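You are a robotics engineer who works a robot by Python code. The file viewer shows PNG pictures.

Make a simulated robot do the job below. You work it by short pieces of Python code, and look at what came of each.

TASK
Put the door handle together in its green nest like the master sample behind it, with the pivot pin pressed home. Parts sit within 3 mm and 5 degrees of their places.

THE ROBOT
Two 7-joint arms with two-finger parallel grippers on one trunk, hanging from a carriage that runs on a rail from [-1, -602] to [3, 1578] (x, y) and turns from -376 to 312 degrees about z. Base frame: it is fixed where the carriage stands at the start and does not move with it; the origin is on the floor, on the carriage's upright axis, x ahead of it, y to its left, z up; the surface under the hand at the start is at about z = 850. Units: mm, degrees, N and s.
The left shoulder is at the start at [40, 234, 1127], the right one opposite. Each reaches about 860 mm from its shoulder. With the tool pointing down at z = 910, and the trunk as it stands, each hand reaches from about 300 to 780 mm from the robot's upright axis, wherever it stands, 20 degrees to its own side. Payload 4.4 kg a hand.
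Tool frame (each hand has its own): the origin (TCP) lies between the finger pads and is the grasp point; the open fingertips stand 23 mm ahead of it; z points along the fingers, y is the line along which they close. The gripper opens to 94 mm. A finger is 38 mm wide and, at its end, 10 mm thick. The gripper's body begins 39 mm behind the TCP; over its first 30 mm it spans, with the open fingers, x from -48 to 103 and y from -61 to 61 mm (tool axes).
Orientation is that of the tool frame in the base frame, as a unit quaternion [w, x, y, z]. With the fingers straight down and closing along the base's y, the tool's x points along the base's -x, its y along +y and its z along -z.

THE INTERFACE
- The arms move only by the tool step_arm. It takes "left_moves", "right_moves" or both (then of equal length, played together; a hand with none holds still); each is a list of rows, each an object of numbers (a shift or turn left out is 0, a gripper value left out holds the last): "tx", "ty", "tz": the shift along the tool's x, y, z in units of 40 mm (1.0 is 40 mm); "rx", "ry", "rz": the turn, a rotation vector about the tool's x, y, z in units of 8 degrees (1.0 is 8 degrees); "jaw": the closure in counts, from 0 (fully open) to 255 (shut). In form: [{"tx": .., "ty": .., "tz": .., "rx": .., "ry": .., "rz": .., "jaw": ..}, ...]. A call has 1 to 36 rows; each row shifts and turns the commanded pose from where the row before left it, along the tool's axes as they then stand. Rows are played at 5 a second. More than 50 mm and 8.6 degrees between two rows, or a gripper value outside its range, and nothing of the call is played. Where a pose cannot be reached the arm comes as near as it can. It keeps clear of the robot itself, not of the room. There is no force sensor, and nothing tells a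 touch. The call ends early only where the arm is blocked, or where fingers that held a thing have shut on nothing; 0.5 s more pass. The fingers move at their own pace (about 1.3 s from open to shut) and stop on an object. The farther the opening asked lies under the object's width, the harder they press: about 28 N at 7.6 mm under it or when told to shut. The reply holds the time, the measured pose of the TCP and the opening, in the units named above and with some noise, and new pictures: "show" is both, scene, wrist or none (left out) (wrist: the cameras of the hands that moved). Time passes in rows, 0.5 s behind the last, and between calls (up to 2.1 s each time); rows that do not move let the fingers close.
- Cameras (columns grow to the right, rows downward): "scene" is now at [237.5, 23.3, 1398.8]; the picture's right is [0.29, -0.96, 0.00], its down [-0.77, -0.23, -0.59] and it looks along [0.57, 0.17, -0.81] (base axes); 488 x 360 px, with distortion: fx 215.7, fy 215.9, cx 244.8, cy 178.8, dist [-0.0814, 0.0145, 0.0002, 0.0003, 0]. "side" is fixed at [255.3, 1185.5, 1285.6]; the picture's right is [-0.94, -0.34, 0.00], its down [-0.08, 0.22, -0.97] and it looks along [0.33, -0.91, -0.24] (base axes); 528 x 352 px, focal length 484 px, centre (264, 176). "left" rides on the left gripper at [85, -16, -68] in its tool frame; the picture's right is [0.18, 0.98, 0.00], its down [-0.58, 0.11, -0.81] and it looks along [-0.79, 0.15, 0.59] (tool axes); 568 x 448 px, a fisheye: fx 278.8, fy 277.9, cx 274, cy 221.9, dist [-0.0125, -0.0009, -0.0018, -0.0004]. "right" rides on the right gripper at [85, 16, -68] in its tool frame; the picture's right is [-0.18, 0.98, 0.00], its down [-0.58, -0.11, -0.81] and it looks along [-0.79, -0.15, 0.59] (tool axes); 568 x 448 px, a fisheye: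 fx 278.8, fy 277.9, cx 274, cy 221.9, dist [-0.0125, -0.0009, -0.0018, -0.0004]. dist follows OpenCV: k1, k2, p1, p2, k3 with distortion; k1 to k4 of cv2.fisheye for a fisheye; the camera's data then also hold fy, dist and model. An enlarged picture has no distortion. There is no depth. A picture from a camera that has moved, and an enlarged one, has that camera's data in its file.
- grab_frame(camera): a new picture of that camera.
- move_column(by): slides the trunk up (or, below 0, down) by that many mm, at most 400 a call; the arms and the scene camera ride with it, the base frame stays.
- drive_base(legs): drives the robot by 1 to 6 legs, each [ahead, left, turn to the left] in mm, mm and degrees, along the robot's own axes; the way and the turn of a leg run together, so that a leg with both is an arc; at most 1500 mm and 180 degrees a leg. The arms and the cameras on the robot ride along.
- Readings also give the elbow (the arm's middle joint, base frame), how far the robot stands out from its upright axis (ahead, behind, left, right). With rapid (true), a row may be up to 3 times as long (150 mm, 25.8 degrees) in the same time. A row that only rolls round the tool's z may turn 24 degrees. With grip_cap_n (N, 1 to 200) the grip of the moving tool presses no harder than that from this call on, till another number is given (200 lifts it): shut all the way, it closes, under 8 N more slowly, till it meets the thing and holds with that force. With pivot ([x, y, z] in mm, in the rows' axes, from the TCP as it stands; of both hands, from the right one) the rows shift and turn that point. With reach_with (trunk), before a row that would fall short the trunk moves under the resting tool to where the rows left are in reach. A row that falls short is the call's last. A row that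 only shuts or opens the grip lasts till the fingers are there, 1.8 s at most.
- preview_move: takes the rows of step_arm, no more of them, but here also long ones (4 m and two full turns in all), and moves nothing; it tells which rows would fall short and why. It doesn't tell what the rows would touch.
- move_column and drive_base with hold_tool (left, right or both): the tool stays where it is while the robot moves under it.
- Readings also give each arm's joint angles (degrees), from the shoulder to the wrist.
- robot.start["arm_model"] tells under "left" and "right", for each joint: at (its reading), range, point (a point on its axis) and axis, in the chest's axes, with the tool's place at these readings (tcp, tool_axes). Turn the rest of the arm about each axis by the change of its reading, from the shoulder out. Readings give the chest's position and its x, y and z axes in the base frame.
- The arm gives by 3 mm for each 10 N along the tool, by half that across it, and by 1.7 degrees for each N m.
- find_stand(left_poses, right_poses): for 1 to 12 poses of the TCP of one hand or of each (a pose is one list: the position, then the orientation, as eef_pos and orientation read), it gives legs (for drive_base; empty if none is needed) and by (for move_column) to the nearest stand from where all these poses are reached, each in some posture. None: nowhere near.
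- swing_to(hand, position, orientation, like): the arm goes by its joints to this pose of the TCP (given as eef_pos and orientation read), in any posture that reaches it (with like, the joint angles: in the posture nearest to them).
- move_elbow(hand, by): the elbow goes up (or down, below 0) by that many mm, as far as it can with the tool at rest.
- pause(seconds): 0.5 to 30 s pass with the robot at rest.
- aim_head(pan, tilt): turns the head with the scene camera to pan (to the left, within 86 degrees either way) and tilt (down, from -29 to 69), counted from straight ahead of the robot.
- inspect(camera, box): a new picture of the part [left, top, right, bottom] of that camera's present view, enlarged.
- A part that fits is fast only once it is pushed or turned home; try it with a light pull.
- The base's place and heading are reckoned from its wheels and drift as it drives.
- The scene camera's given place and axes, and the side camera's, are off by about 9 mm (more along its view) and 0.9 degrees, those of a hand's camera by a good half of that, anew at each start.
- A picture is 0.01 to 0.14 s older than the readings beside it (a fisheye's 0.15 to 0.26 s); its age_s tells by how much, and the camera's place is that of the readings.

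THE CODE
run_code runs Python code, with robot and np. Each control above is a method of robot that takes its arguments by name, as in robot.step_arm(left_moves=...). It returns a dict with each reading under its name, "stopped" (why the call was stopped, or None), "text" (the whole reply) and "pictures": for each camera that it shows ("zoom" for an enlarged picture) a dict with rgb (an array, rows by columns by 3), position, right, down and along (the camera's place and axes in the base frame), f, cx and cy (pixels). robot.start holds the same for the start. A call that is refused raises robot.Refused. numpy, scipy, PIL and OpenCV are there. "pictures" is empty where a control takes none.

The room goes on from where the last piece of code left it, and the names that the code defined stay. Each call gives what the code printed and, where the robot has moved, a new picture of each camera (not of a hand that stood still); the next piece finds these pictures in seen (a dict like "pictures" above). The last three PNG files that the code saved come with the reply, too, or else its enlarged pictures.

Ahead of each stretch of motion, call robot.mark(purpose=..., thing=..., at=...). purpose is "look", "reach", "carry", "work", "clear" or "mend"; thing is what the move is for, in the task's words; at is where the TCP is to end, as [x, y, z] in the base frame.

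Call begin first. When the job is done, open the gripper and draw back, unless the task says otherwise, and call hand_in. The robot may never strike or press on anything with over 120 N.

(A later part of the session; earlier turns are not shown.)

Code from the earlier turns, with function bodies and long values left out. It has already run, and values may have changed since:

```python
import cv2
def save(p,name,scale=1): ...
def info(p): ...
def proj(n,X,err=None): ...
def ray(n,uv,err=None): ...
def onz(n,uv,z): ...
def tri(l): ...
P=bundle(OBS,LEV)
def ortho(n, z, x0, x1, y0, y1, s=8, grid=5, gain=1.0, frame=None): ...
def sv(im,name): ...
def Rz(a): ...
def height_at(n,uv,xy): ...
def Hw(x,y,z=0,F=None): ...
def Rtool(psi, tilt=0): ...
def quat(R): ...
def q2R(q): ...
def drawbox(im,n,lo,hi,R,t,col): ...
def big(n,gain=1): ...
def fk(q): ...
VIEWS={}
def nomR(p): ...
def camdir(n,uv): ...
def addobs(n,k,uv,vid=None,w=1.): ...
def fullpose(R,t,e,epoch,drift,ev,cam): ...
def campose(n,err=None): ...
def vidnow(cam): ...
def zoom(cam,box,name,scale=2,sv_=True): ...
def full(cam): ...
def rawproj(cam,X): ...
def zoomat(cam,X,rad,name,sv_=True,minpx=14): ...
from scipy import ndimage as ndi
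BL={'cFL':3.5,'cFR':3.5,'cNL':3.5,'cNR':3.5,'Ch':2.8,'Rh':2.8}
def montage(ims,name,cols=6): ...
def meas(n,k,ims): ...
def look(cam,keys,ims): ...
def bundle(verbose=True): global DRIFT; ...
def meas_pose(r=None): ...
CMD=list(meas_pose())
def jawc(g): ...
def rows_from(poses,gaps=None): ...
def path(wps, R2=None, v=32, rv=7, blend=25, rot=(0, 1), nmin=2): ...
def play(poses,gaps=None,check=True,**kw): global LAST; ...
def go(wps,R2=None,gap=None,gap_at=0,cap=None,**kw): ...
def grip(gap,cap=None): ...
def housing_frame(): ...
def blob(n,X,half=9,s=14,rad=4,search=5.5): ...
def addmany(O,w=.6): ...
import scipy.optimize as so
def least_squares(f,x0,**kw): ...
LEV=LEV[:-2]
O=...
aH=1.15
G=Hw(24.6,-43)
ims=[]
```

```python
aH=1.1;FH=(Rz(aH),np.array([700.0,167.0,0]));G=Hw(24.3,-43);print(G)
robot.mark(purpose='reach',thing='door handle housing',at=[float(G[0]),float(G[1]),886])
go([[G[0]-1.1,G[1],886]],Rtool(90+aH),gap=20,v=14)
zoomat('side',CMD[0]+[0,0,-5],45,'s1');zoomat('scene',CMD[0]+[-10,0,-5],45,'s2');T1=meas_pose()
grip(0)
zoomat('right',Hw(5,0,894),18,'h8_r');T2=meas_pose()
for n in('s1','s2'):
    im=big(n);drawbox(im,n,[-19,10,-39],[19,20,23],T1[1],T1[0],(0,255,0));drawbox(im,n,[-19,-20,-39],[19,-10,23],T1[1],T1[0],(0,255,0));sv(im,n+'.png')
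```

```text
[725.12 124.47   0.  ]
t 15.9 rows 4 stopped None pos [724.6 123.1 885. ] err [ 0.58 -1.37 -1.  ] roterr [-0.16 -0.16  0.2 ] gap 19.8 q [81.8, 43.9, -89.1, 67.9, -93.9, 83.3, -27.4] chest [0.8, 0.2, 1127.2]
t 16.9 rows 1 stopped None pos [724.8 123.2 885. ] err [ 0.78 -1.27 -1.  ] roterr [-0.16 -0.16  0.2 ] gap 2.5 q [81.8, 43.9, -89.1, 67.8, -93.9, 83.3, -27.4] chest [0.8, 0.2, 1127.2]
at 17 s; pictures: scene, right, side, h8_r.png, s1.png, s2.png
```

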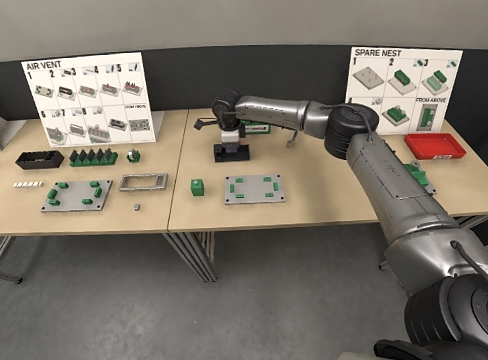

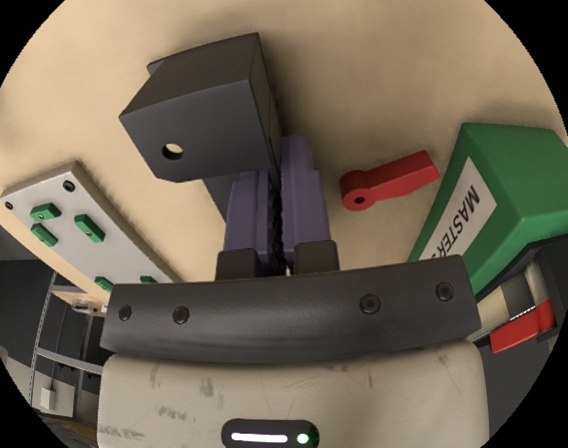

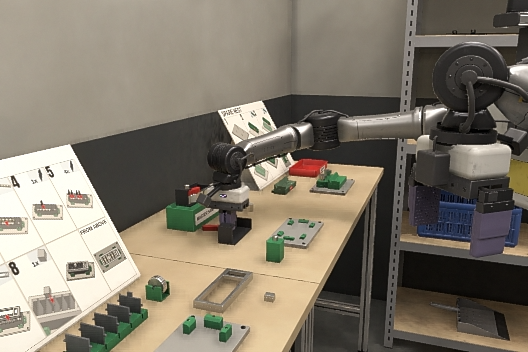

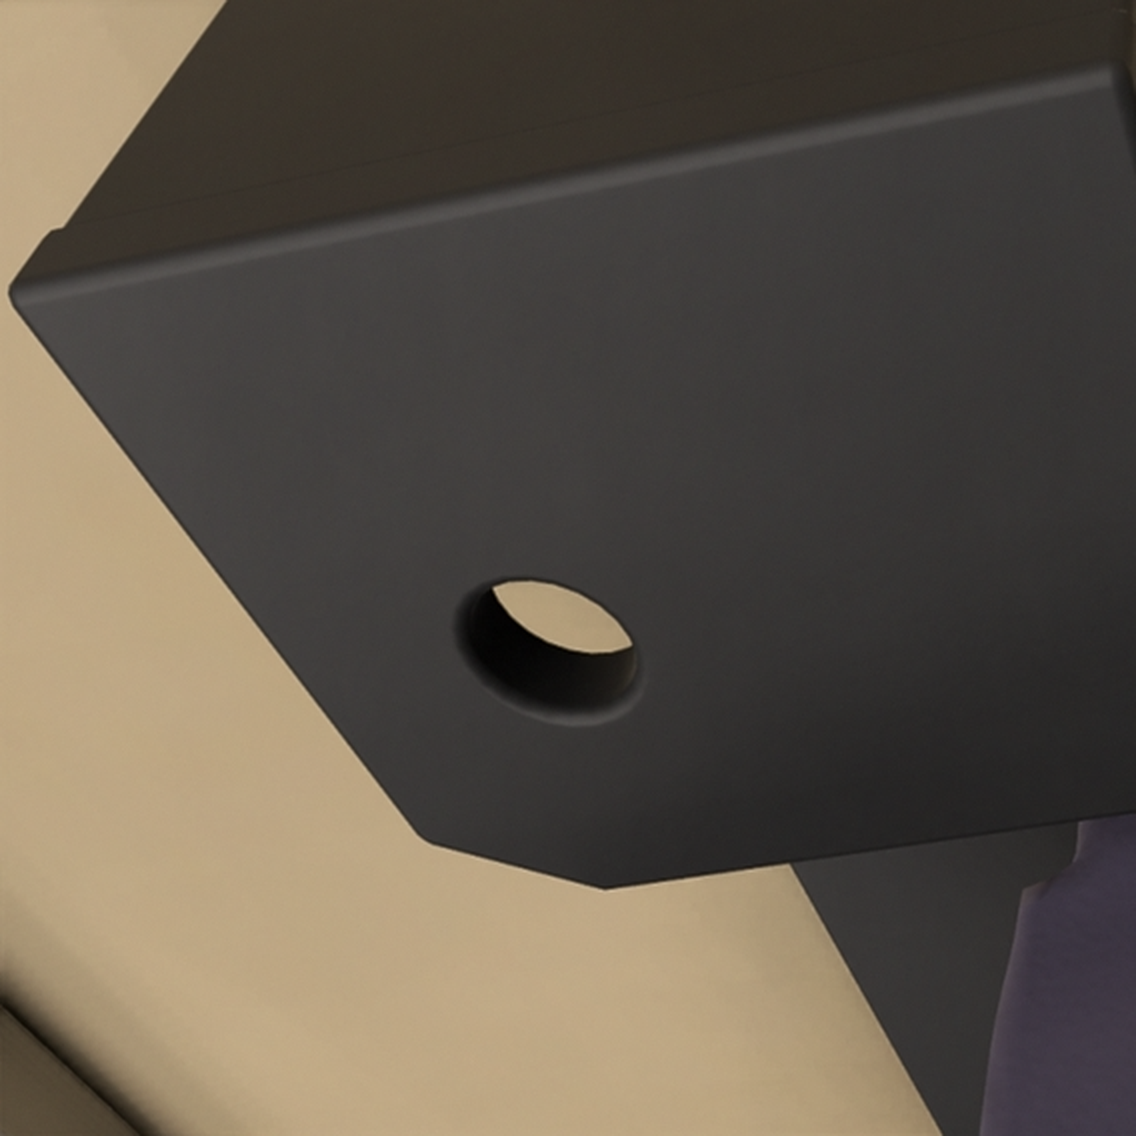

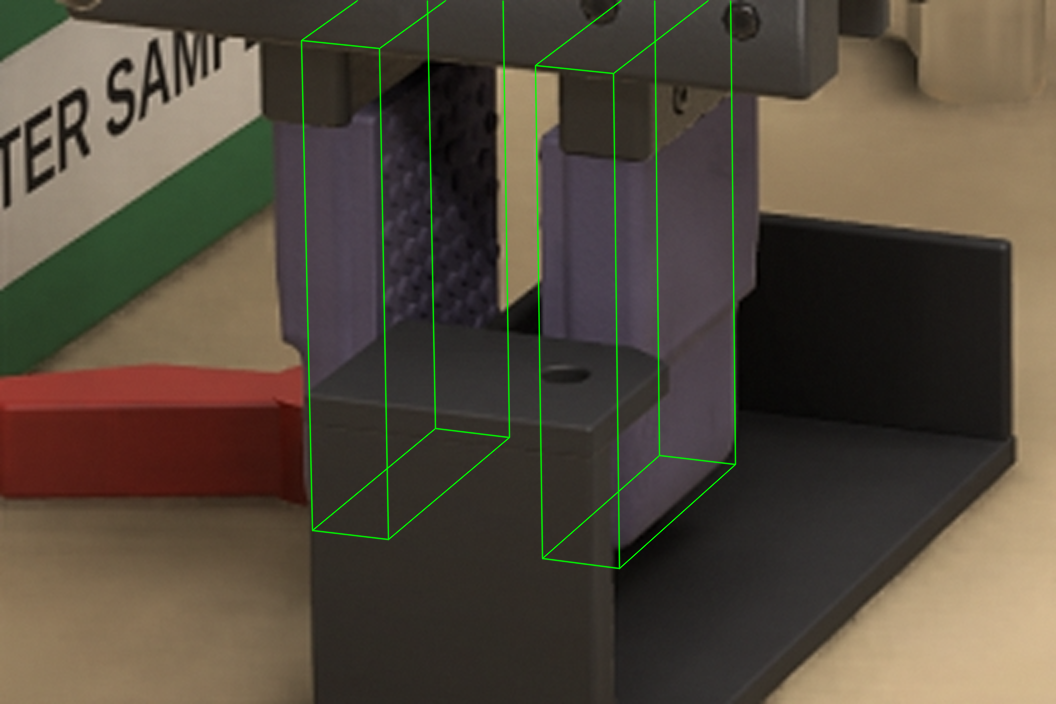

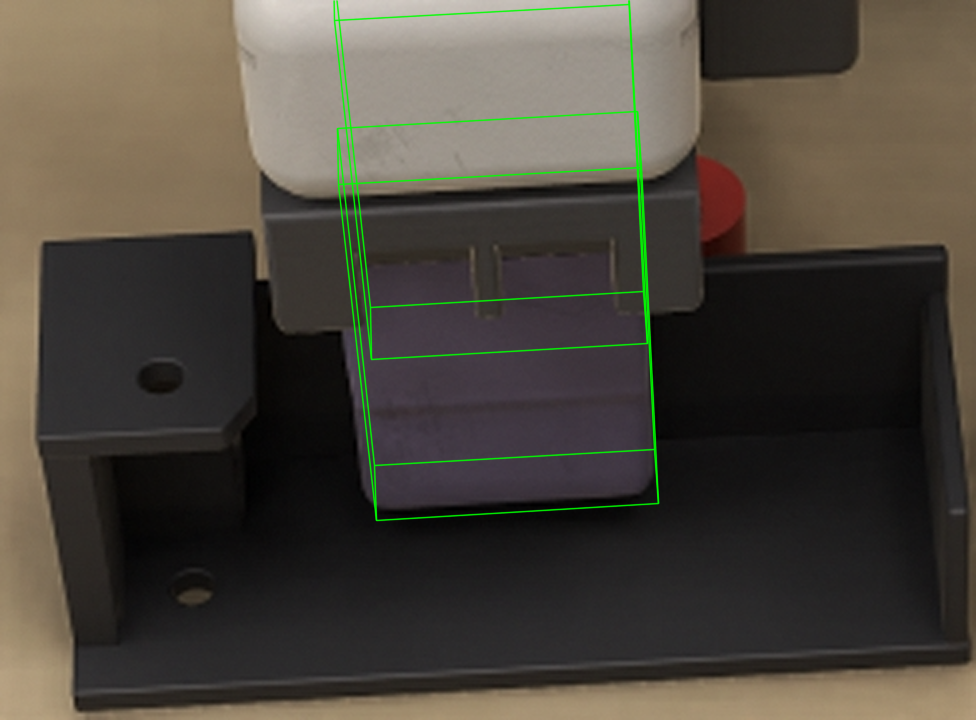

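```python
ims=[];look('right',['cFL','cNL','Rh'],ims)
bundle(False)
hh=onz('h8_r',(549,651),P['Jh'][2]);print('hole now',hh,P['Jh'],onz('h8_r',(8,291),P['Jh'][2]),onz('h8_r',(1112,68),P['Jh'][2]))
cH=(P['JrFL']+P['JfNR'])/2+(hh-P['Jh']);cH[2]=P['Jf'][2]-3
inH=T2[1].T@(cH-T2[0]);print('centre in tool',inH)
def nest():
    c=np.mean([P[k] for k in['sFL','sFR','sL','sR','sNL','sNR','cFL','cFR','cNL','cNR']],0)
    d=P['cFL']+P['cNL']-P['cFR']-P['cNR'];return c,np.degrees(np.arctan2(d[1],d[0]))-90
cN,aN=nest();ZP=P['cFL'][2]-1.1;print(cN,aN,ZP)
Rp=Rtool(90+aN);Tp=np.array([cN[0],cN[1],ZP])-Rp@inH;print(Tp)
robot.mark(purpose='carry',thing='door handle housing',at=[float(v) for v in Tp])
go([CMD[0]+[-5,-2,42],Tp+[5,2,36],Tp+[0,0,12]],Rp,v=26,blend=30)
ims=[];look('right',['cFL','cNL'],ims);look('scene',['cFL','cFR','cNL','cNR'],ims);montage(ims,'o1.png')
zoomat('scene',[cN[0],cN[1],875],62,'s2');zoomat('side',[cN[0],cN[1],875],45,'s1')
```

```text
right@16.9 cFL [2.13 0.64 0.  ] 4.99 True
right@16.9 cNL [1.99 0.25 0.  ] 5.33 True
right@16.9 Rh [1.51 1.68 0.  ] 2.79 True
cost 124.7 right [-3.69  0.51  3.08  0.   -0.03  0.09] sd [0.34 1.71 1.29 0.05 0.07 0.06] scene [ -1.13   0.25 -11.69   0.43   0.08   0.61] drift [-0.31  0.5   0.01] cFL [606.52 138.39 861.18] sd [0.33 0.34 2.12]
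hole now [700.54 166.9  894.75] [700.31 166.83 894.75] [690.68 182.51 894.75] [725.77 183.26 894.75]
centre in tool [  0.03 -19.59  34.15]
[565.07  57.47 865.18] -0.18953007454639703 860.0842914889473
[584.66  57.38 894.23]
t 19.3 rows 10 stopped None pos [585.1  56.8 905.8] err [ 0.44 -0.58 -0.43] roterr [-0.08 -0.24  0.03] gap 2.5 q [83.0, 61.5, -90.8, 108.8, -95.6, 84.5, -2.4] chest [-2.2, -0.9, 1128.0]
right@19.3 cNL [ 0.72 -0.35  0.  ] 4.51 True
scene@19.3 cFL [ 0.03 -0.24  0.  ] 4.54 True
scene@19.3 cFR [-0.06 -0.11  0.  ] 4.54 True
scene@19.3 cNL [-0.   -0.19  0.  ] 4.44 True
scene@19.3 cNR [ 0.09 -0.19  0.  ] 4.47 True
at 19 s; pictures: scene, right, side, o1.png, s2.png, s1.png
```

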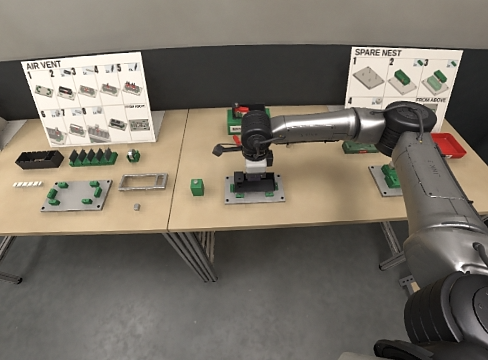

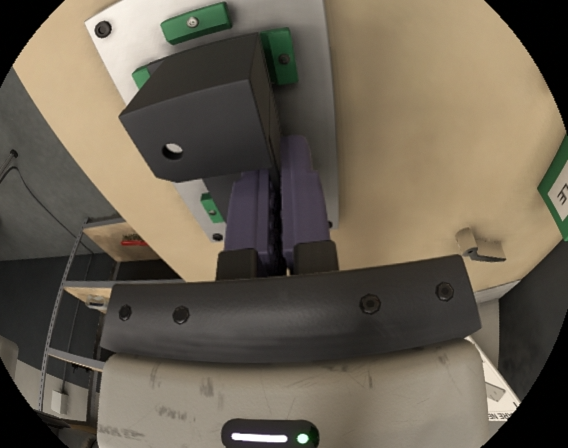

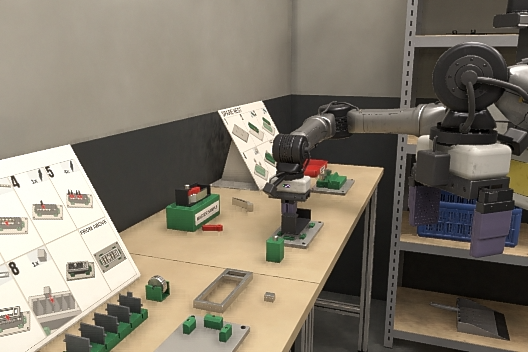

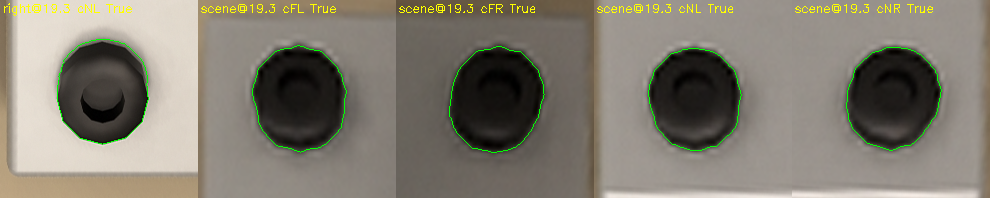

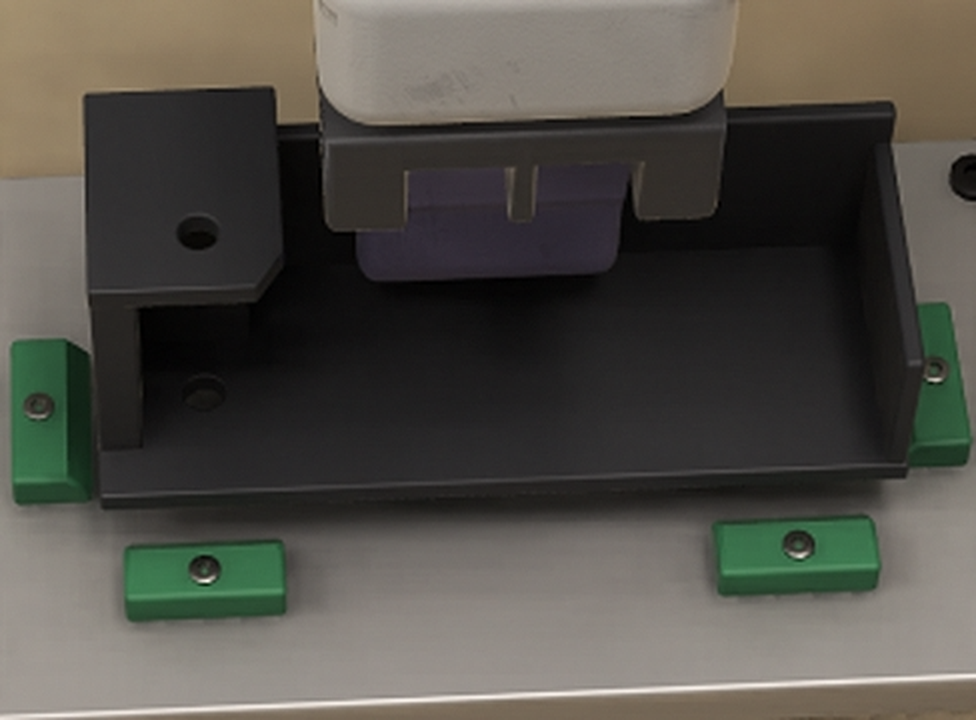

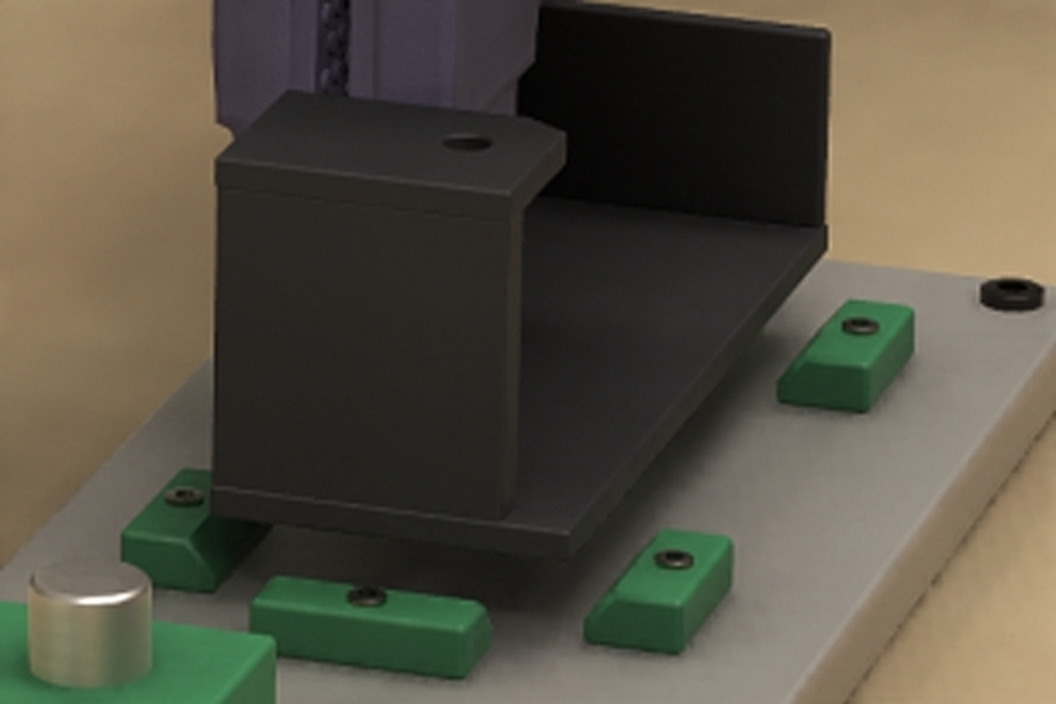

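```python
addmany({'s2':dict(sL=(38,406),sNL=(204,569),sNR=(798,545),sR=(934,369))})
bundle(False);cN,aN=nest()
a=tri([('s2',(99,497)),('s1',(571,535))]);b=tri([('s2',(910,466)),('s1',(829,227))]);c=tri([('s2',(83,93)),('s1',(216,157))]);h=tri([('s2',(199,232)),('s1',(467,143))])
print(a,b,c,h,'centre',(b+c)/2,cN,aN,np.degrees(np.arctan2(*(a-b)[1::-1]))-90,P['cFL'][2]-1.1)
```

```text
cost 128.3 right [-3.89  0.66  3.23  0.   -0.01  0.06] sd [0.28 1.71 1.29 0.05 0.06 0.05] scene [ -0.57   0.19 -11.49   0.43   0.05   0.57] drift [-0.28  0.44  0.01] cFL [606.53 138.07 861.23] sd [0.27 0.29 2.12]
[543.54 116.36 875.03] [543.31  -3.74 874.44] [587.23 116.05 916.04] [561.43 100.01 915.69] centre [565.27  56.16 895.24] [565.16  57.16 865.23] -0.14110654437936887 -0.11245252810810769 860.1307241575713
at 19 s; pictures: none, as the robot has not moved
```

```python
tg=CMD[0]+[-0.1,0.9,-11.7]
robot.mark(purpose='carry',thing='door handle housing',at=[float(v) for v in tg])
play([(tg+[0,-.2,8.5],Rp),(tg+[0,0,4.5],Rp),(tg+[0,0,1.5],Rp),(tg,Rp)])
zoomat('scene',[cN[0],cN[1],875],62,'s2');zoomat('side',[cN[0],cN[1],875],45,'s1')
```

```text
t 20.5 rows 4 stopped None pos [585.5  58.9 895.3] err [0.94 0.62 0.77] roterr [-0.24 -0.08  0.03] gap 2.5 q [81.9, 61.1, -91.1, 108.2, -96.4, 83.6, -2.5] chest [-2.0, -1.1, 1128.0]
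at 20 s; pictures: scene, right, side, s2.png, s1.png
```

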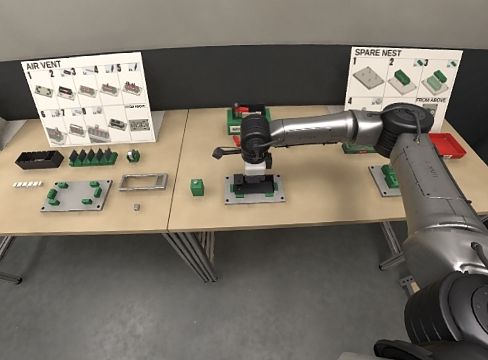

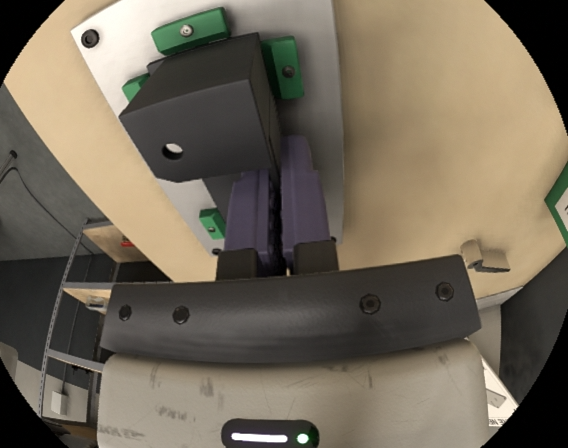

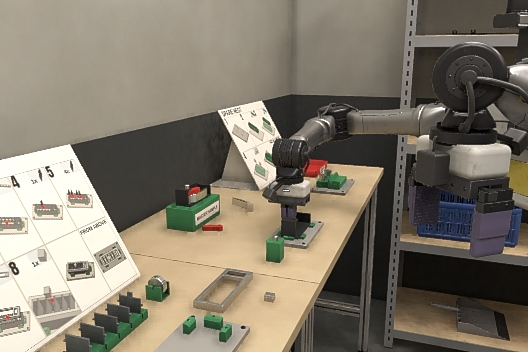

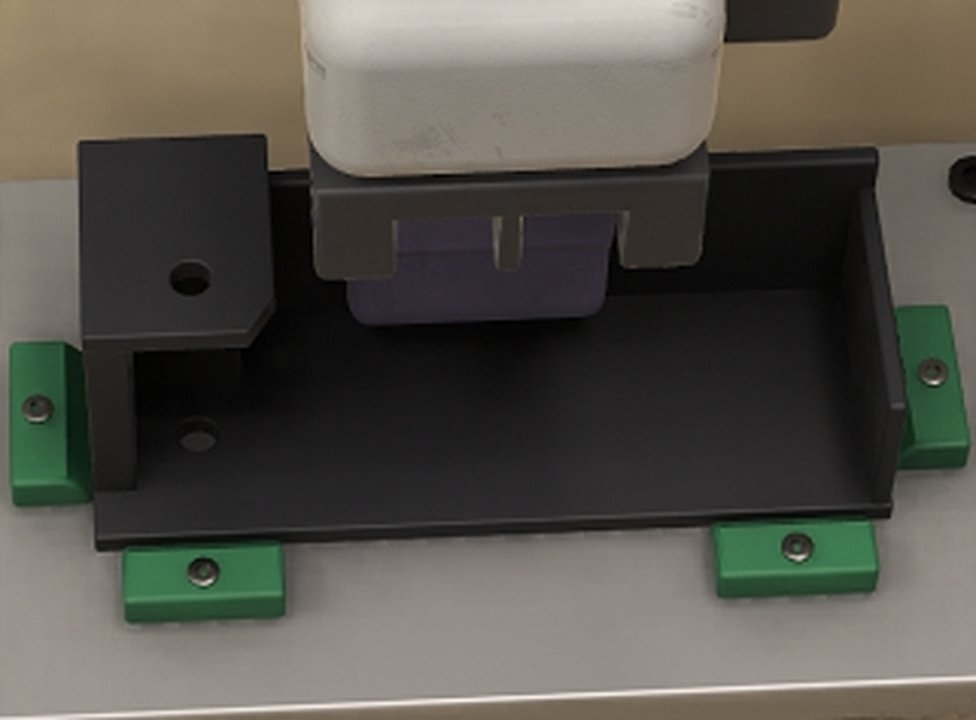

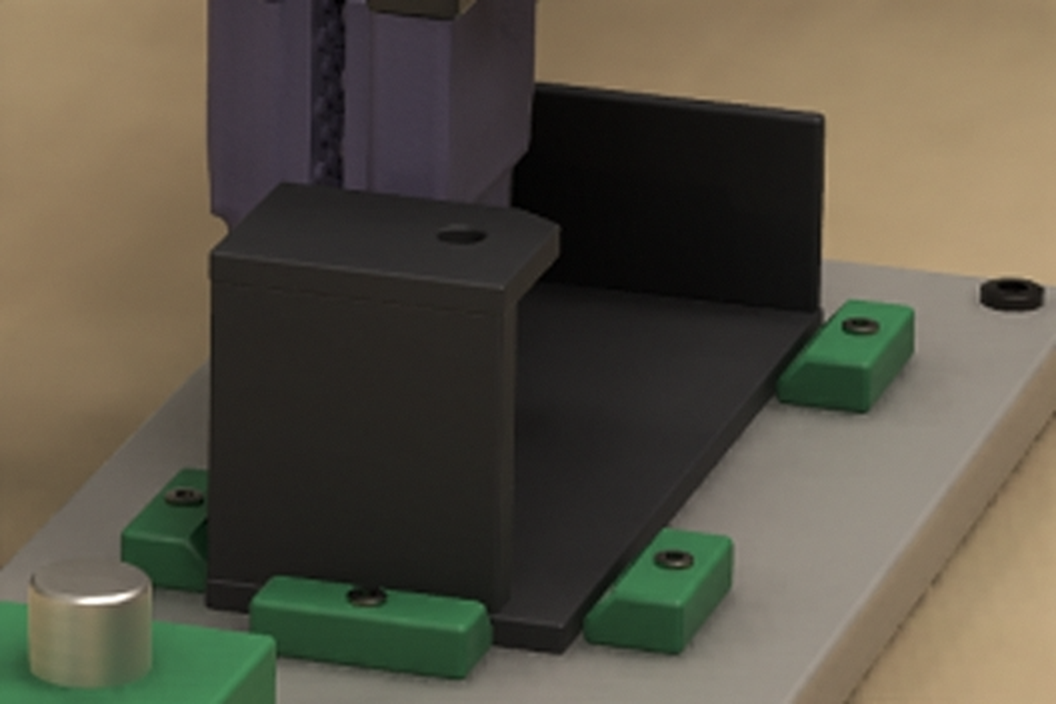

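```python
aC=-25.0;GC=P['Ch']+Rz(aC)@[40,-10.1,0];print(GC)
robot.mark(purpose='clear',thing='door handle housing',at=[float(v) for v in CMD[0]+[0,0,45]])
grip(26)
robot.mark(purpose='reach',thing='chrome handle lever',at=[float(GC[0]),float(GC[1]),878])
go([CMD[0]+[0,0,62],[GC[0]-12,GC[1]+10,945],[GC[0],GC[1],908]],Rtool(180+aC),blend=28,rot=(.15,.95),v=34)
ims=[];look('right',['Ch','Rh'],ims);look('scene',['cFL','cFR','cNL','cNR','Rh'],ims);bundle(False)
zoomat('right',P['Ch']+[18,-14,0],32,'c2_r');zoomat('scene',[cN[0],cN[1],875],62,'k_s');zoomat('side',[cN[0],cN[1],875],45,'k_side')
FC=(Rz(aC),np.array([*P['Ch'][:2],0]))
montage([ortho('c2_r',P['Ch'][2],-15,90,-30,15,s=9,frame=FC),np.vstack(ims[:4])],'o1.png')
```

```text
[ 777.22 -107.84  872.71]
t 21.2 rows 1 stopped None pos [586.4  58.5 894.8] err [1.84 0.22 0.27] roterr [-0.24 -0.08  0.03] gap 25.9 q [81.9, 61.1, -91.1, 108.2, -96.4, 83.5, -2.5] chest [-2.0, -0.9, 1127.9]
t 24.6 rows 15 stopped None pos [ 778.  -108.3  906.6] err [ 0.78 -0.46 -1.4 ] roterr [-0.31  0.19 -0.07] gap 25.9 q [82.3, 68.5, -88.6, 72.4, -91.1, 83.9, -111.3] chest [-2.2, -1.0, 1128.1]
right@24.6 Ch [-0.79 -1.41  0.  ] 3.36 True
scene@24.6 cFL [-0.07 -0.2   0.  ] 4.53 True
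scene@24.6 cFR [-0.11 -0.12  0.  ] 4.53 True
scene@24.6 cNL [-0.1  -0.16  0.  ] 4.45 True
scene@24.6 cNR [ 0.02 -0.18  0.  ] 4.46 True
scene@24.6 Rh [-0.25 -0.14  0.  ] 2.8 True
cost 137.4 right [-3.47  0.76  3.01  0.03 -0.11  0.13] sd [0.26 1.71 1.28 0.05 0.06 0.05] scene [ -1.67  -0.16 -11.92   0.41   0.13   0.69] drift [-0.34  0.48 -0.01] cFL [606.71 138.26 861.31] sd [0.27 0.29 2.12]
at 25 s; pictures: scene, right, side, k_s.png, k_side.png, o1.png
```

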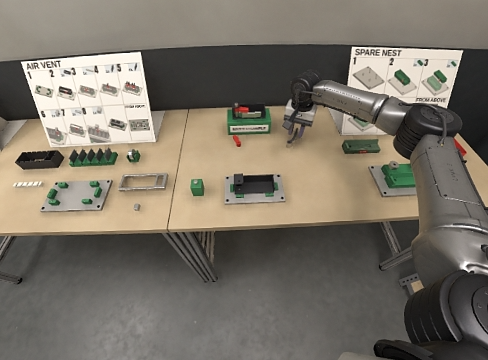

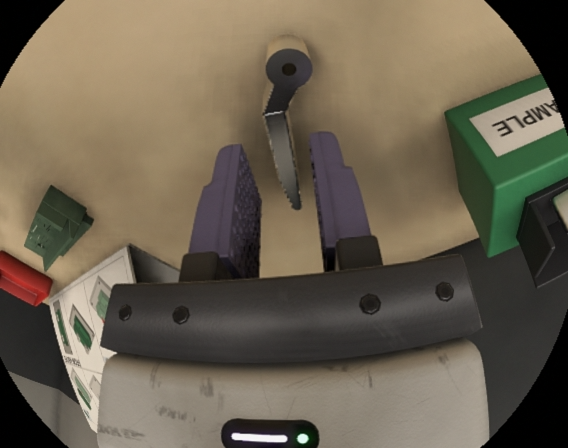

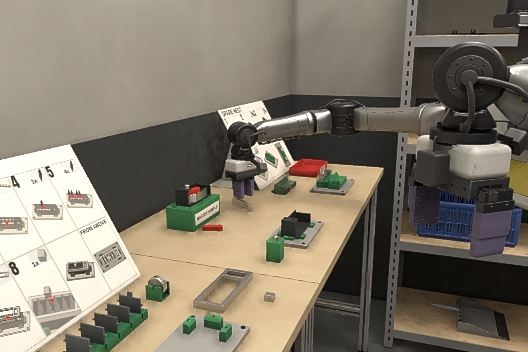

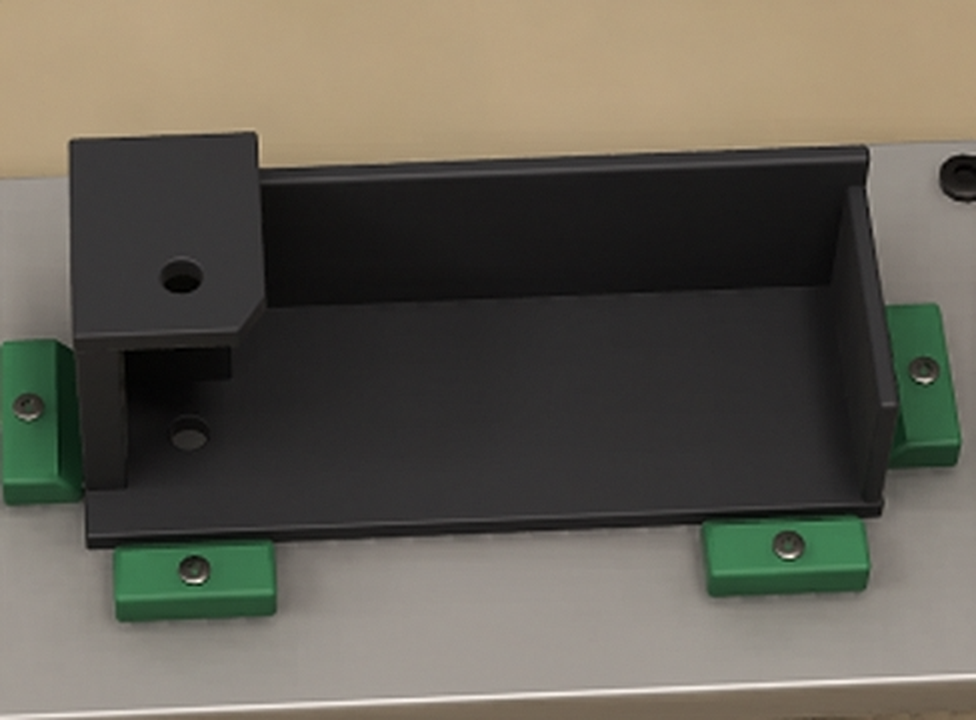

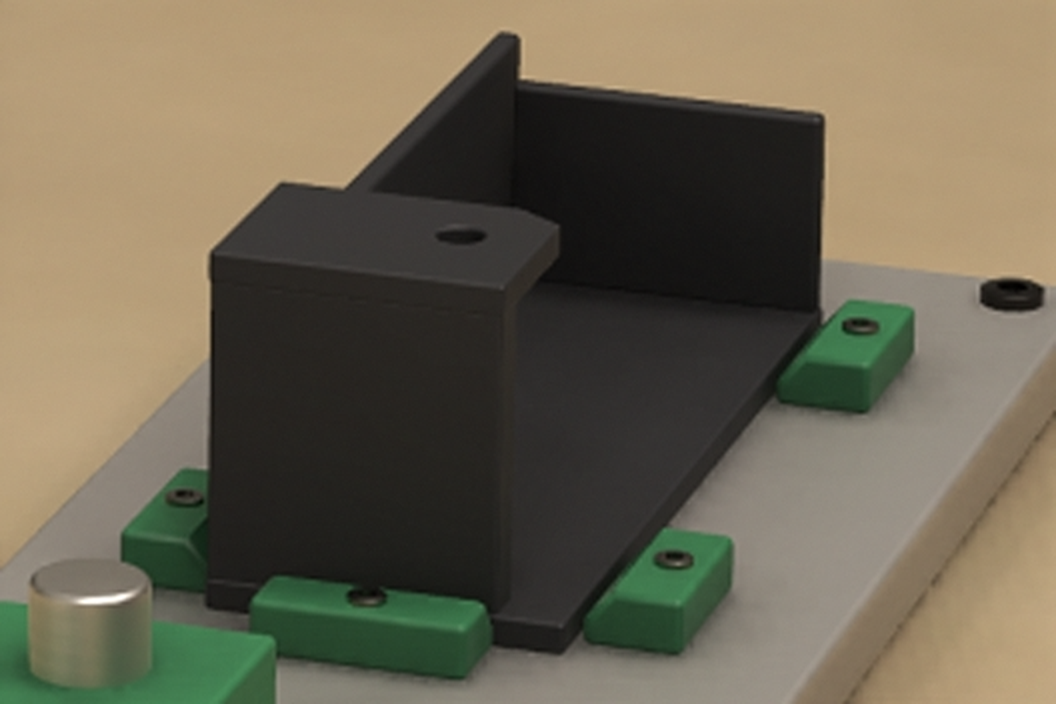

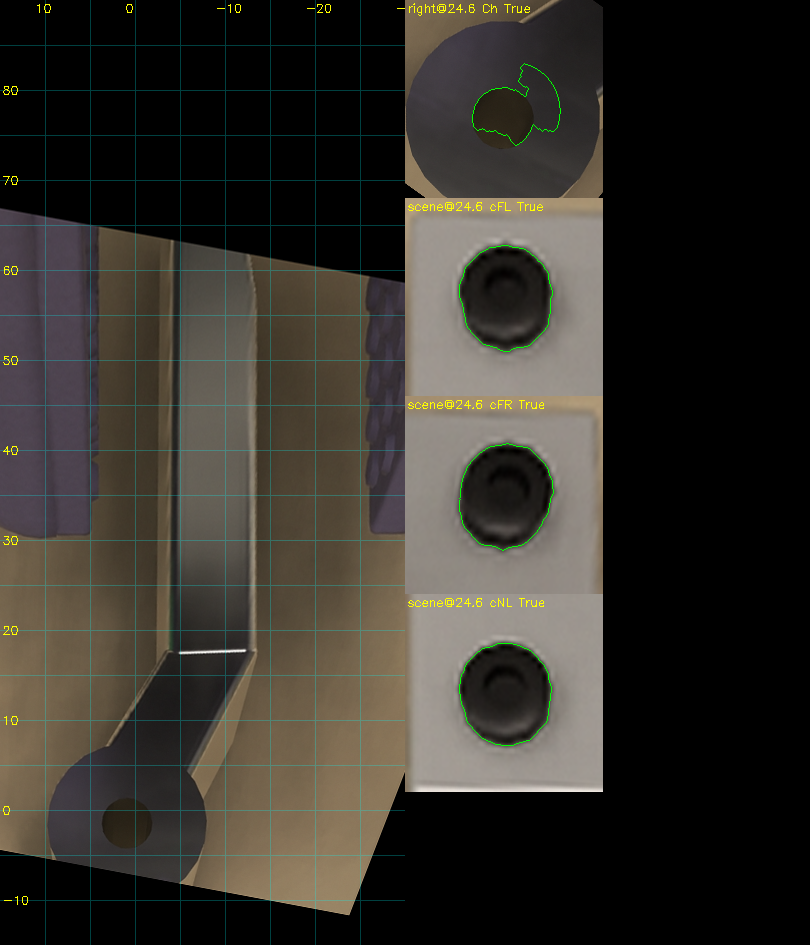

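```python
def circ(n,X,rad,search=2.5,s=20,frame=None,arc=None,free=True,band=.5,gain=1.6):
    half=rad+search+1.5
    im=ortho(n,X[2],X[0]-half,X[0]+half,X[1]-half,X[1]+half,s=s,grid=0,frame=frame,gain=gain)
    g=ndi.gaussian_filter(im.astype(np.float32),(1.5,1.5,0));gi,gj=np.gradient(g,axis=(0,1))
    th=np.radians(np.arange(0,360,4) if arc is None else np.arange(arc[0],arc[1],3));di,dj=-np.cos(th),-np.sin(th)
    def rg(I,J):
        I=np.clip(I,0,g.shape[0]-1);J=np.clip(J,0,g.shape[1]-1)
        a=np.stack([ndi.map_coordinates(gi[...,c],[I,J],order=1)*di+ndi.map_coordinates(gj[...,c],[I,J],order=1)*dj for c in range(3)],-1);return np.linalg.norm(a,axis=-1)
    o=np.arange(-search,search+.01,.1)*s+half*s-.5;CI,CJ=np.meshgrid(o,o,indexing='ij')
    sc=np.sqrt(rg(CI[...,None]+di*rad*s,CJ[...,None]+dj*rad*s)).mean(-1);k=np.unravel_index(sc.argmax(),sc.shape);ci,cj,r=CI[k],CJ[k],rad*s
    for it in range(2):
        rs=r+np.arange(-band*s,band*s,.25);v=rg(ci+rs[:,None]*di,cj+rs[:,None]*dj);re=rs[v.argmax(0)];I,J=ci+re*di,cj+re*dj
        sol=so.least_squares(lambda x:np.r_[np.hypot(I-x[0],J-x[1])-x[2],(x[2]-rad*s)*(0.01 if free else 100)],[ci,cj,r],loss='cauchy',f_scale=1.0);ci,cj,r=sol.x
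    for a,b in zip(I,J): cv2.circle(im,(int(round(b)),int(round(a))),1,(255,255,0),-1)
    cv2.circle(im,(int(cj*16),int(ci*16)),int(r*16),(0,255,0),1,cv2.LINE_AA,4)
    return np.array([X[0]+half-(ci+.5)/s,X[1]+half-(cj+.5)/s,X[2]]),r/s,im
del VIEWS['right@24.6']['obs']['Ch']
Y,rr,i1=circ('Ch_right@24.6',P['Ch'],2.8);print(Y,rr);addobs('Ch_right@24.6','Ch',proj('Ch_right@24.6',Y))
Y2,rr,i2=circ('Ch_right@24.6',Y,8.9);print(Y2,rr)
addmany({'k_s':dict(Kh=(181,275),KrFL=(68,141),KrFR=(257,131),KrNL=(73,337),KfNL=(85,537),KfNR=(884,504),sL=(28,406),sNL=(194,569),sNR=(789,545),sR=(924,369)),
'k_side':dict(Kh=(461,235),KrFL=(210,251),KrFR=(281,182),KrNL=(505,287),KfNL=(565,627))})
LEV.append(['Kh','KrFL','KrFR','KrNL'])
bundle()
for k in P:
    if k[0] in 'KCc':print(k,P[k])
print('roof above table',P['Jh'][2]-tri([('h_s',(91,440)),('h_r',(741,399)),('h_l',(993,576)),('h_side',(677,553))])[2],'roof above plate',P['Kh'][2]-tri([('n_s',(53,397)),('n_r',(824,289)),('all_l',(700,502)),('n_side',(670,423))])[2])
print('locator foot',tri([('k_s',(116,620)),('k_side',(684,653))]),'housing foot',tri([('k_s',(87,549)),('k_side',(564,652))]))
montage([i1,i2],'o1.png')
```

```text
[743.92 -80.63 872.77] 2.7958685031918664
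[743.93 -80.63 872.77] 8.829368725866951
scene@0 28 rms 0.16 max 0.41 HrNL [ 0.04  0.1   0.15  0.01  0.06 -0.01]
right@0 24 rms 0.20 max 0.48 HfNR [-0.   -0.19  0.12  0.07  0.03  0.01]
left@0 28 rms 0.21 max 0.54 HrNL [ 0.06 -0.    0.01  0.01  0.01  0.02]
side@0 36 rms 0.18 max 0.46 JfNR [ 0.01 -0.    0.01  0.    0.01  0.  ]
scene@7.9 6 rms 0.04 max 0.07 Rh [ 0.01  0.02 -0.02  0.01 -0.01  0.01]
right@7.9 3 rms 0.10 max 0.14 cFR [ 0.32  0.23 -0.12 -0.06  0.02  0.11]
right@10.6 3 rms 0.06 max 0.08 Rh [-0.14 -0.48  0.11  0.06 -0.05 -0.01]
scene@10.6 6 rms 0.08 max 0.18 Rh [-0.   -0.06  0.01 -0.01 -0.01 -0.  ]
right@11.7 9 rms 0.18 max 0.39 JfNL [-0.42 -0.72  0.18  0.03 -0.09 -0.06]
scene@11.7 14 rms 0.19 max 0.33 JrNL [ 0.02 -0.13 -0.01 -0.01 -0.01 -0.01]
right@14.7 8 rms 0.16 max 0.22 JrNL [ 0.62  0.25 -0.48  0.    0.14 -0.13]
scene@14.7 5 rms 0.04 max 0.06 cFR [ 0.01 -0.02  0.03 -0.   -0.    0.  ]
right@16.9 3 rms 0.10 max 0.11 Rh [-0.48  0.45  0.18 -0.06 -0.05  0.08]
right@19.3 1 rms 0.06 max 0.06 cNL [-0.25 -0.04 -0.27  0.03 -0.04 -0.02]
scene@19.3 8 rms 0.08 max 0.14 sR [-0.03  0.   -0.09  0.   -0.01  0.  ]
right@24.6 1 rms 0.11 max 0.11 Ch [ 0.32  0.5   0.29 -0.06  0.03  0.02]
scene@24.6 14 rms 0.09 max 0.14 sR [-0.05  0.08 -0.08  0.01 -0.01  0.01]
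cost 141.5 right [-3.53  0.81  3.61  0.05 -0.11  0.1 ] sd [0.26 1.71 1.28 0.05 0.06 0.05] scene [ -1.06  -0.14 -10.39   0.41   0.1    0.66] drift [-0.34  0.56  0.01] cFL [606.75 137.96 861.27] sd [0.27 0.28 2.12]
Ch [744.82 -81.78 872.67]
Ct [ 819.93 -125.64  871.55]
cFL [606.75 137.96 861.27]
cFR [605.99 -23.91 861.29]
cNL [524.66 138.27 861.27]
cNR [524.05 -23.52 861.33]
KrFR [587.77  89.32 904.71]
KfNR [-190.22  216.39 2016.38]
Kh [562.   101.37 904.73]
KrFL [587.64 117.22 904.72]
KrNL [552.02 117.19 904.71]
KfNL [544.03 117.44 864.08]
roof above table 43.83463733762039 roof above plate 44.82455212059085
locator foot [530.94 113.24 861.16] housing foot [544.05 117.29 860.87]
at 25 s; pictures: o1.png
```

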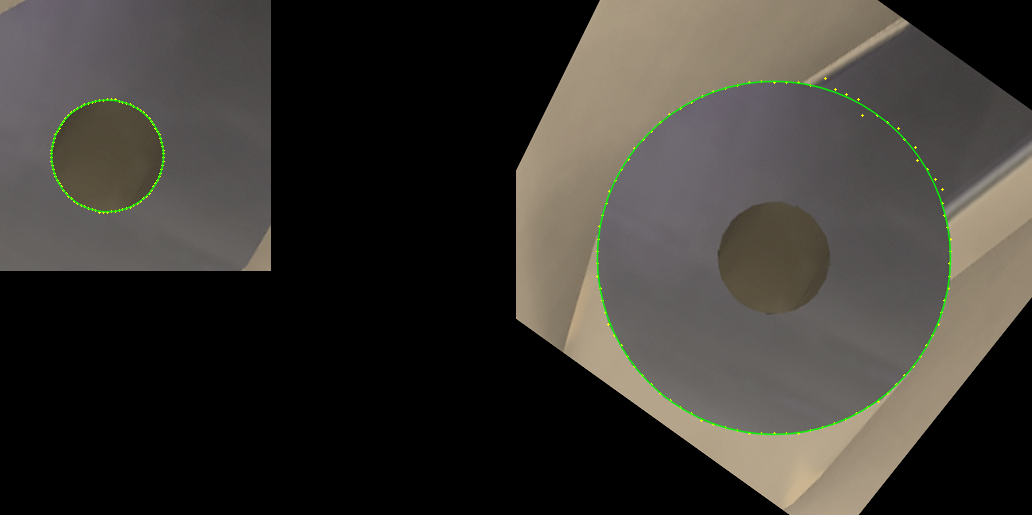

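```python
GC=np.array([775.7,-106.1,878.5])
robot.mark(purpose='reach',thing='chrome handle lever',at=[float(v) for v in GC])
go([GC],v=12)
zoomat('right',P['Ch'],12,'c3_r',sv_=False);Y,rr,i1=circ('c3_r',P['Ch'],2.8);print(Y,rr);addobs('c3_r','Ch',proj('c3_r',Y))
grip(0);TC=meas_pose()
zoomat('right',P['Ch'],12,'c4_r',sv_=False);YC,rr,i2=circ('c4_r',P['Ch'],2.8);print(YC,rr,circ('c4_r',YC,8.85)[:2])
zoomat('side',CMD[0]+[-5,0,-12],35,'s1');zoomat('scene',CMD[0]+[0,0,-12],45,'s2')
im=big('s1');drawbox(im,'s1',[-19,4.5,-39],[19,14.5,23],TC[1],TC[0],(0,255,0));sv(im,'s1.png')
montage([i1,i2],'o1.png')
```

```text
t 25.7 rows 4 stopped None pos [ 777.8 -106.7  878.1] err [ 2.1 -0.6 -0.4] roterr [-0.34  0.07 -0.07] gap 25.9 q [79.3, 67.8, -89.1, 71.8, -91.2, 80.5, -111.2] chest [-2.1, -0.9, 1128.1]
[743.73 -80.68 872.67] 2.694983920354061
t 26.7 rows 1 stopped None pos [ 776.4 -106.7  878.4] err [ 0.7 -0.6 -0.1] roterr [0.02 0.11 0.04] gap 9.3 q [79.2, 68.0, -89.0, 71.9, -91.0, 80.3, -111.3] chest [-2.1, -0.9, 1128.1]
[743.95 -82.   872.67] 2.790088134466296 (array([743.95, -82.  , 872.67]), np.float64(8.814335896202113))
at 27 s; pictures: scene, right, side, s2.png, s1.png, o1.png
```

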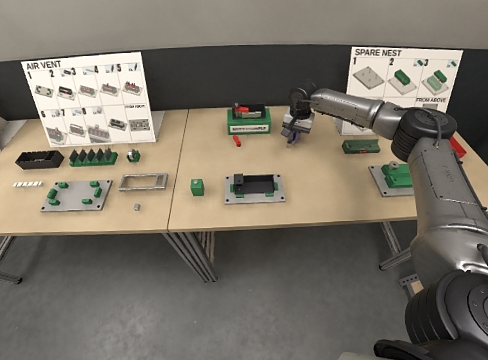

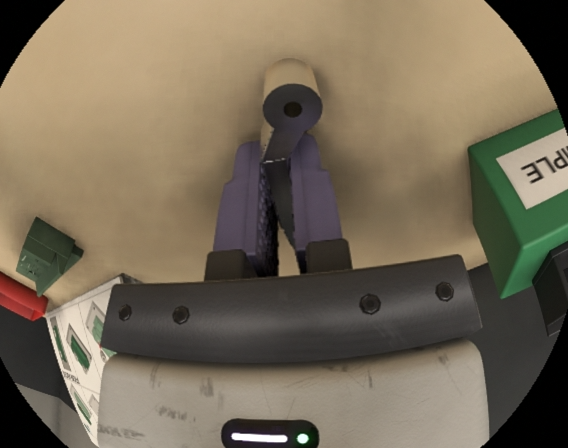

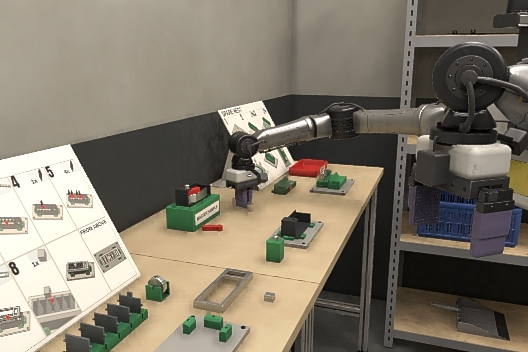

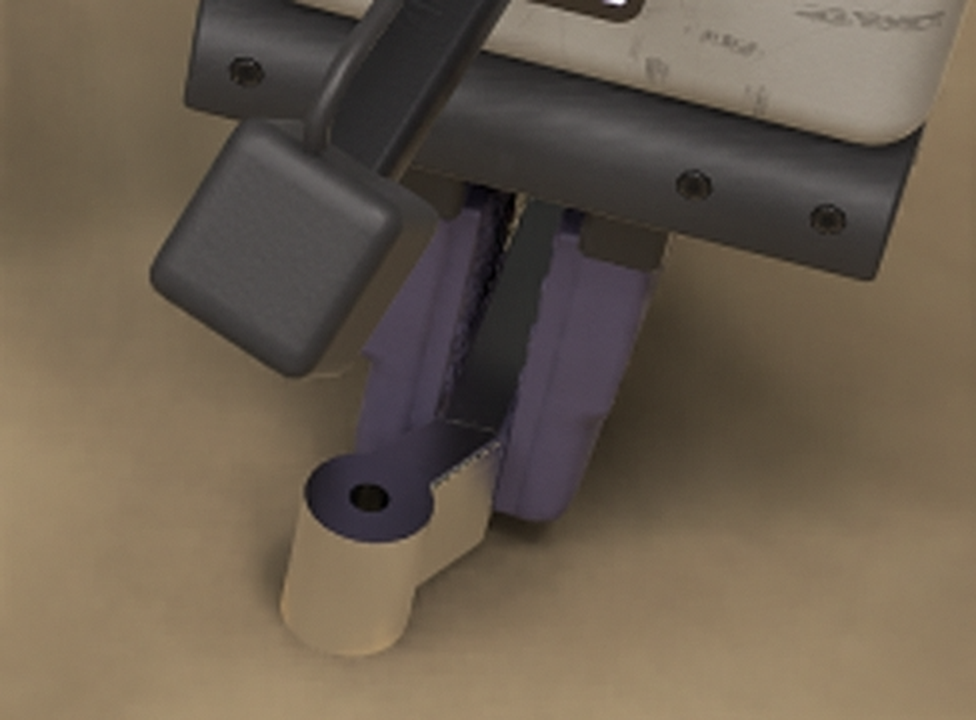

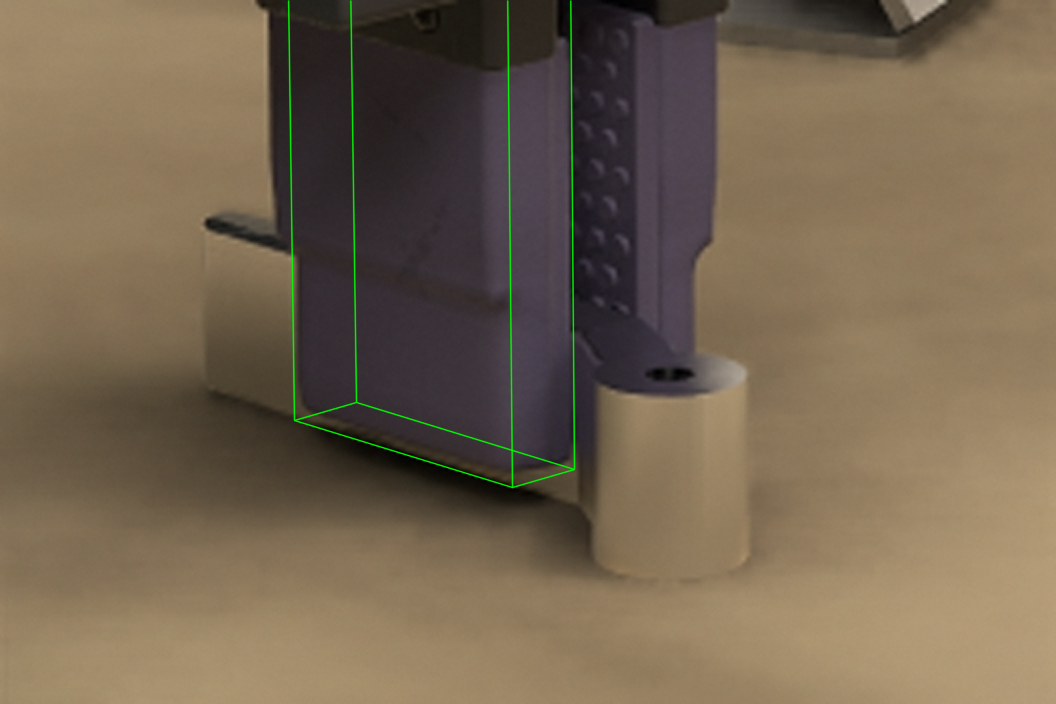

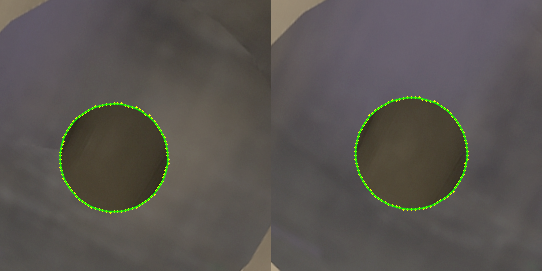

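```python
del VIEWS['right@25.7']
def go(wps,R2=None,gap=None,gap_at=0,cap=None,settle=1,**kw):
    ps=path(wps,R2,**kw);g=[None]*len(ps)
    if gap is not None: g[int(gap_at*(len(ps)-1))]=gap
    ps+=[ps[-1]]*settle;g+=[None]*settle
    return play(ps,g,**({} if cap is None else dict(grip_cap_n=cap)))
inC=TC[1].T@(YC-TC[0]);print(inC)
Rc=Rtool(88.0);KH=P['Kh'].copy();zC=P['Ch'][2]+13.0
def tcpC(dx,dy,dz): return np.array([KH[0]+dx,KH[1]+dy,zC+dz])-Rc@inC
print(tcpC(0,0,0))
robot.mark(purpose='carry',thing='chrome handle lever',at=[float(v) for v in tcpC(0,0,0)])
go([CMD[0]+[-8,4,72],tcpC(-30,-12,58),tcpC(-25,-5,9)],Rc,blend=32,rot=(.1,.8),v=32)
zoomat('right',[KH[0]-25,KH[1]-5,zC+9],12,'c5_r',sv_=False);Y,rr,i1=circ('c5_r',np.array([KH[0]-25,KH[1]-5,zC+9]),2.8);print(Y,rr)
zoomat('right',KH,12,'k5_r',sv_=False);YK,rr,i2=circ('k5_r',KH,3.1);print(YK,rr)
montage([i1,i2],'o1.png');zoomat('side',KH+[-12,0,-18],30,'s1');zoomat('scene',KH+[-12,-40,-18],60,'s2')
```

```text
[39.84  8.7   5.8 ]
[551.91  61.86 891.47]
t 30.8 rows 19 stopped None pos [528.7  55.6 899.5] err [ 1.79 -1.26 -0.97] roterr [-0.16  0.16  0.06] gap 9.3 q [82.4, 62.0, -91.5, 118.8, -96.8, 84.6, 8.9] chest [0.3, 0.5, 1123.7]
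[535.03  98.95 894.67] 3.014788923178444
[561.89 100.44 904.73] 2.9141129487264297
at 31 s; pictures: scene, right, side, o1.png, s1.png, s2.png
```

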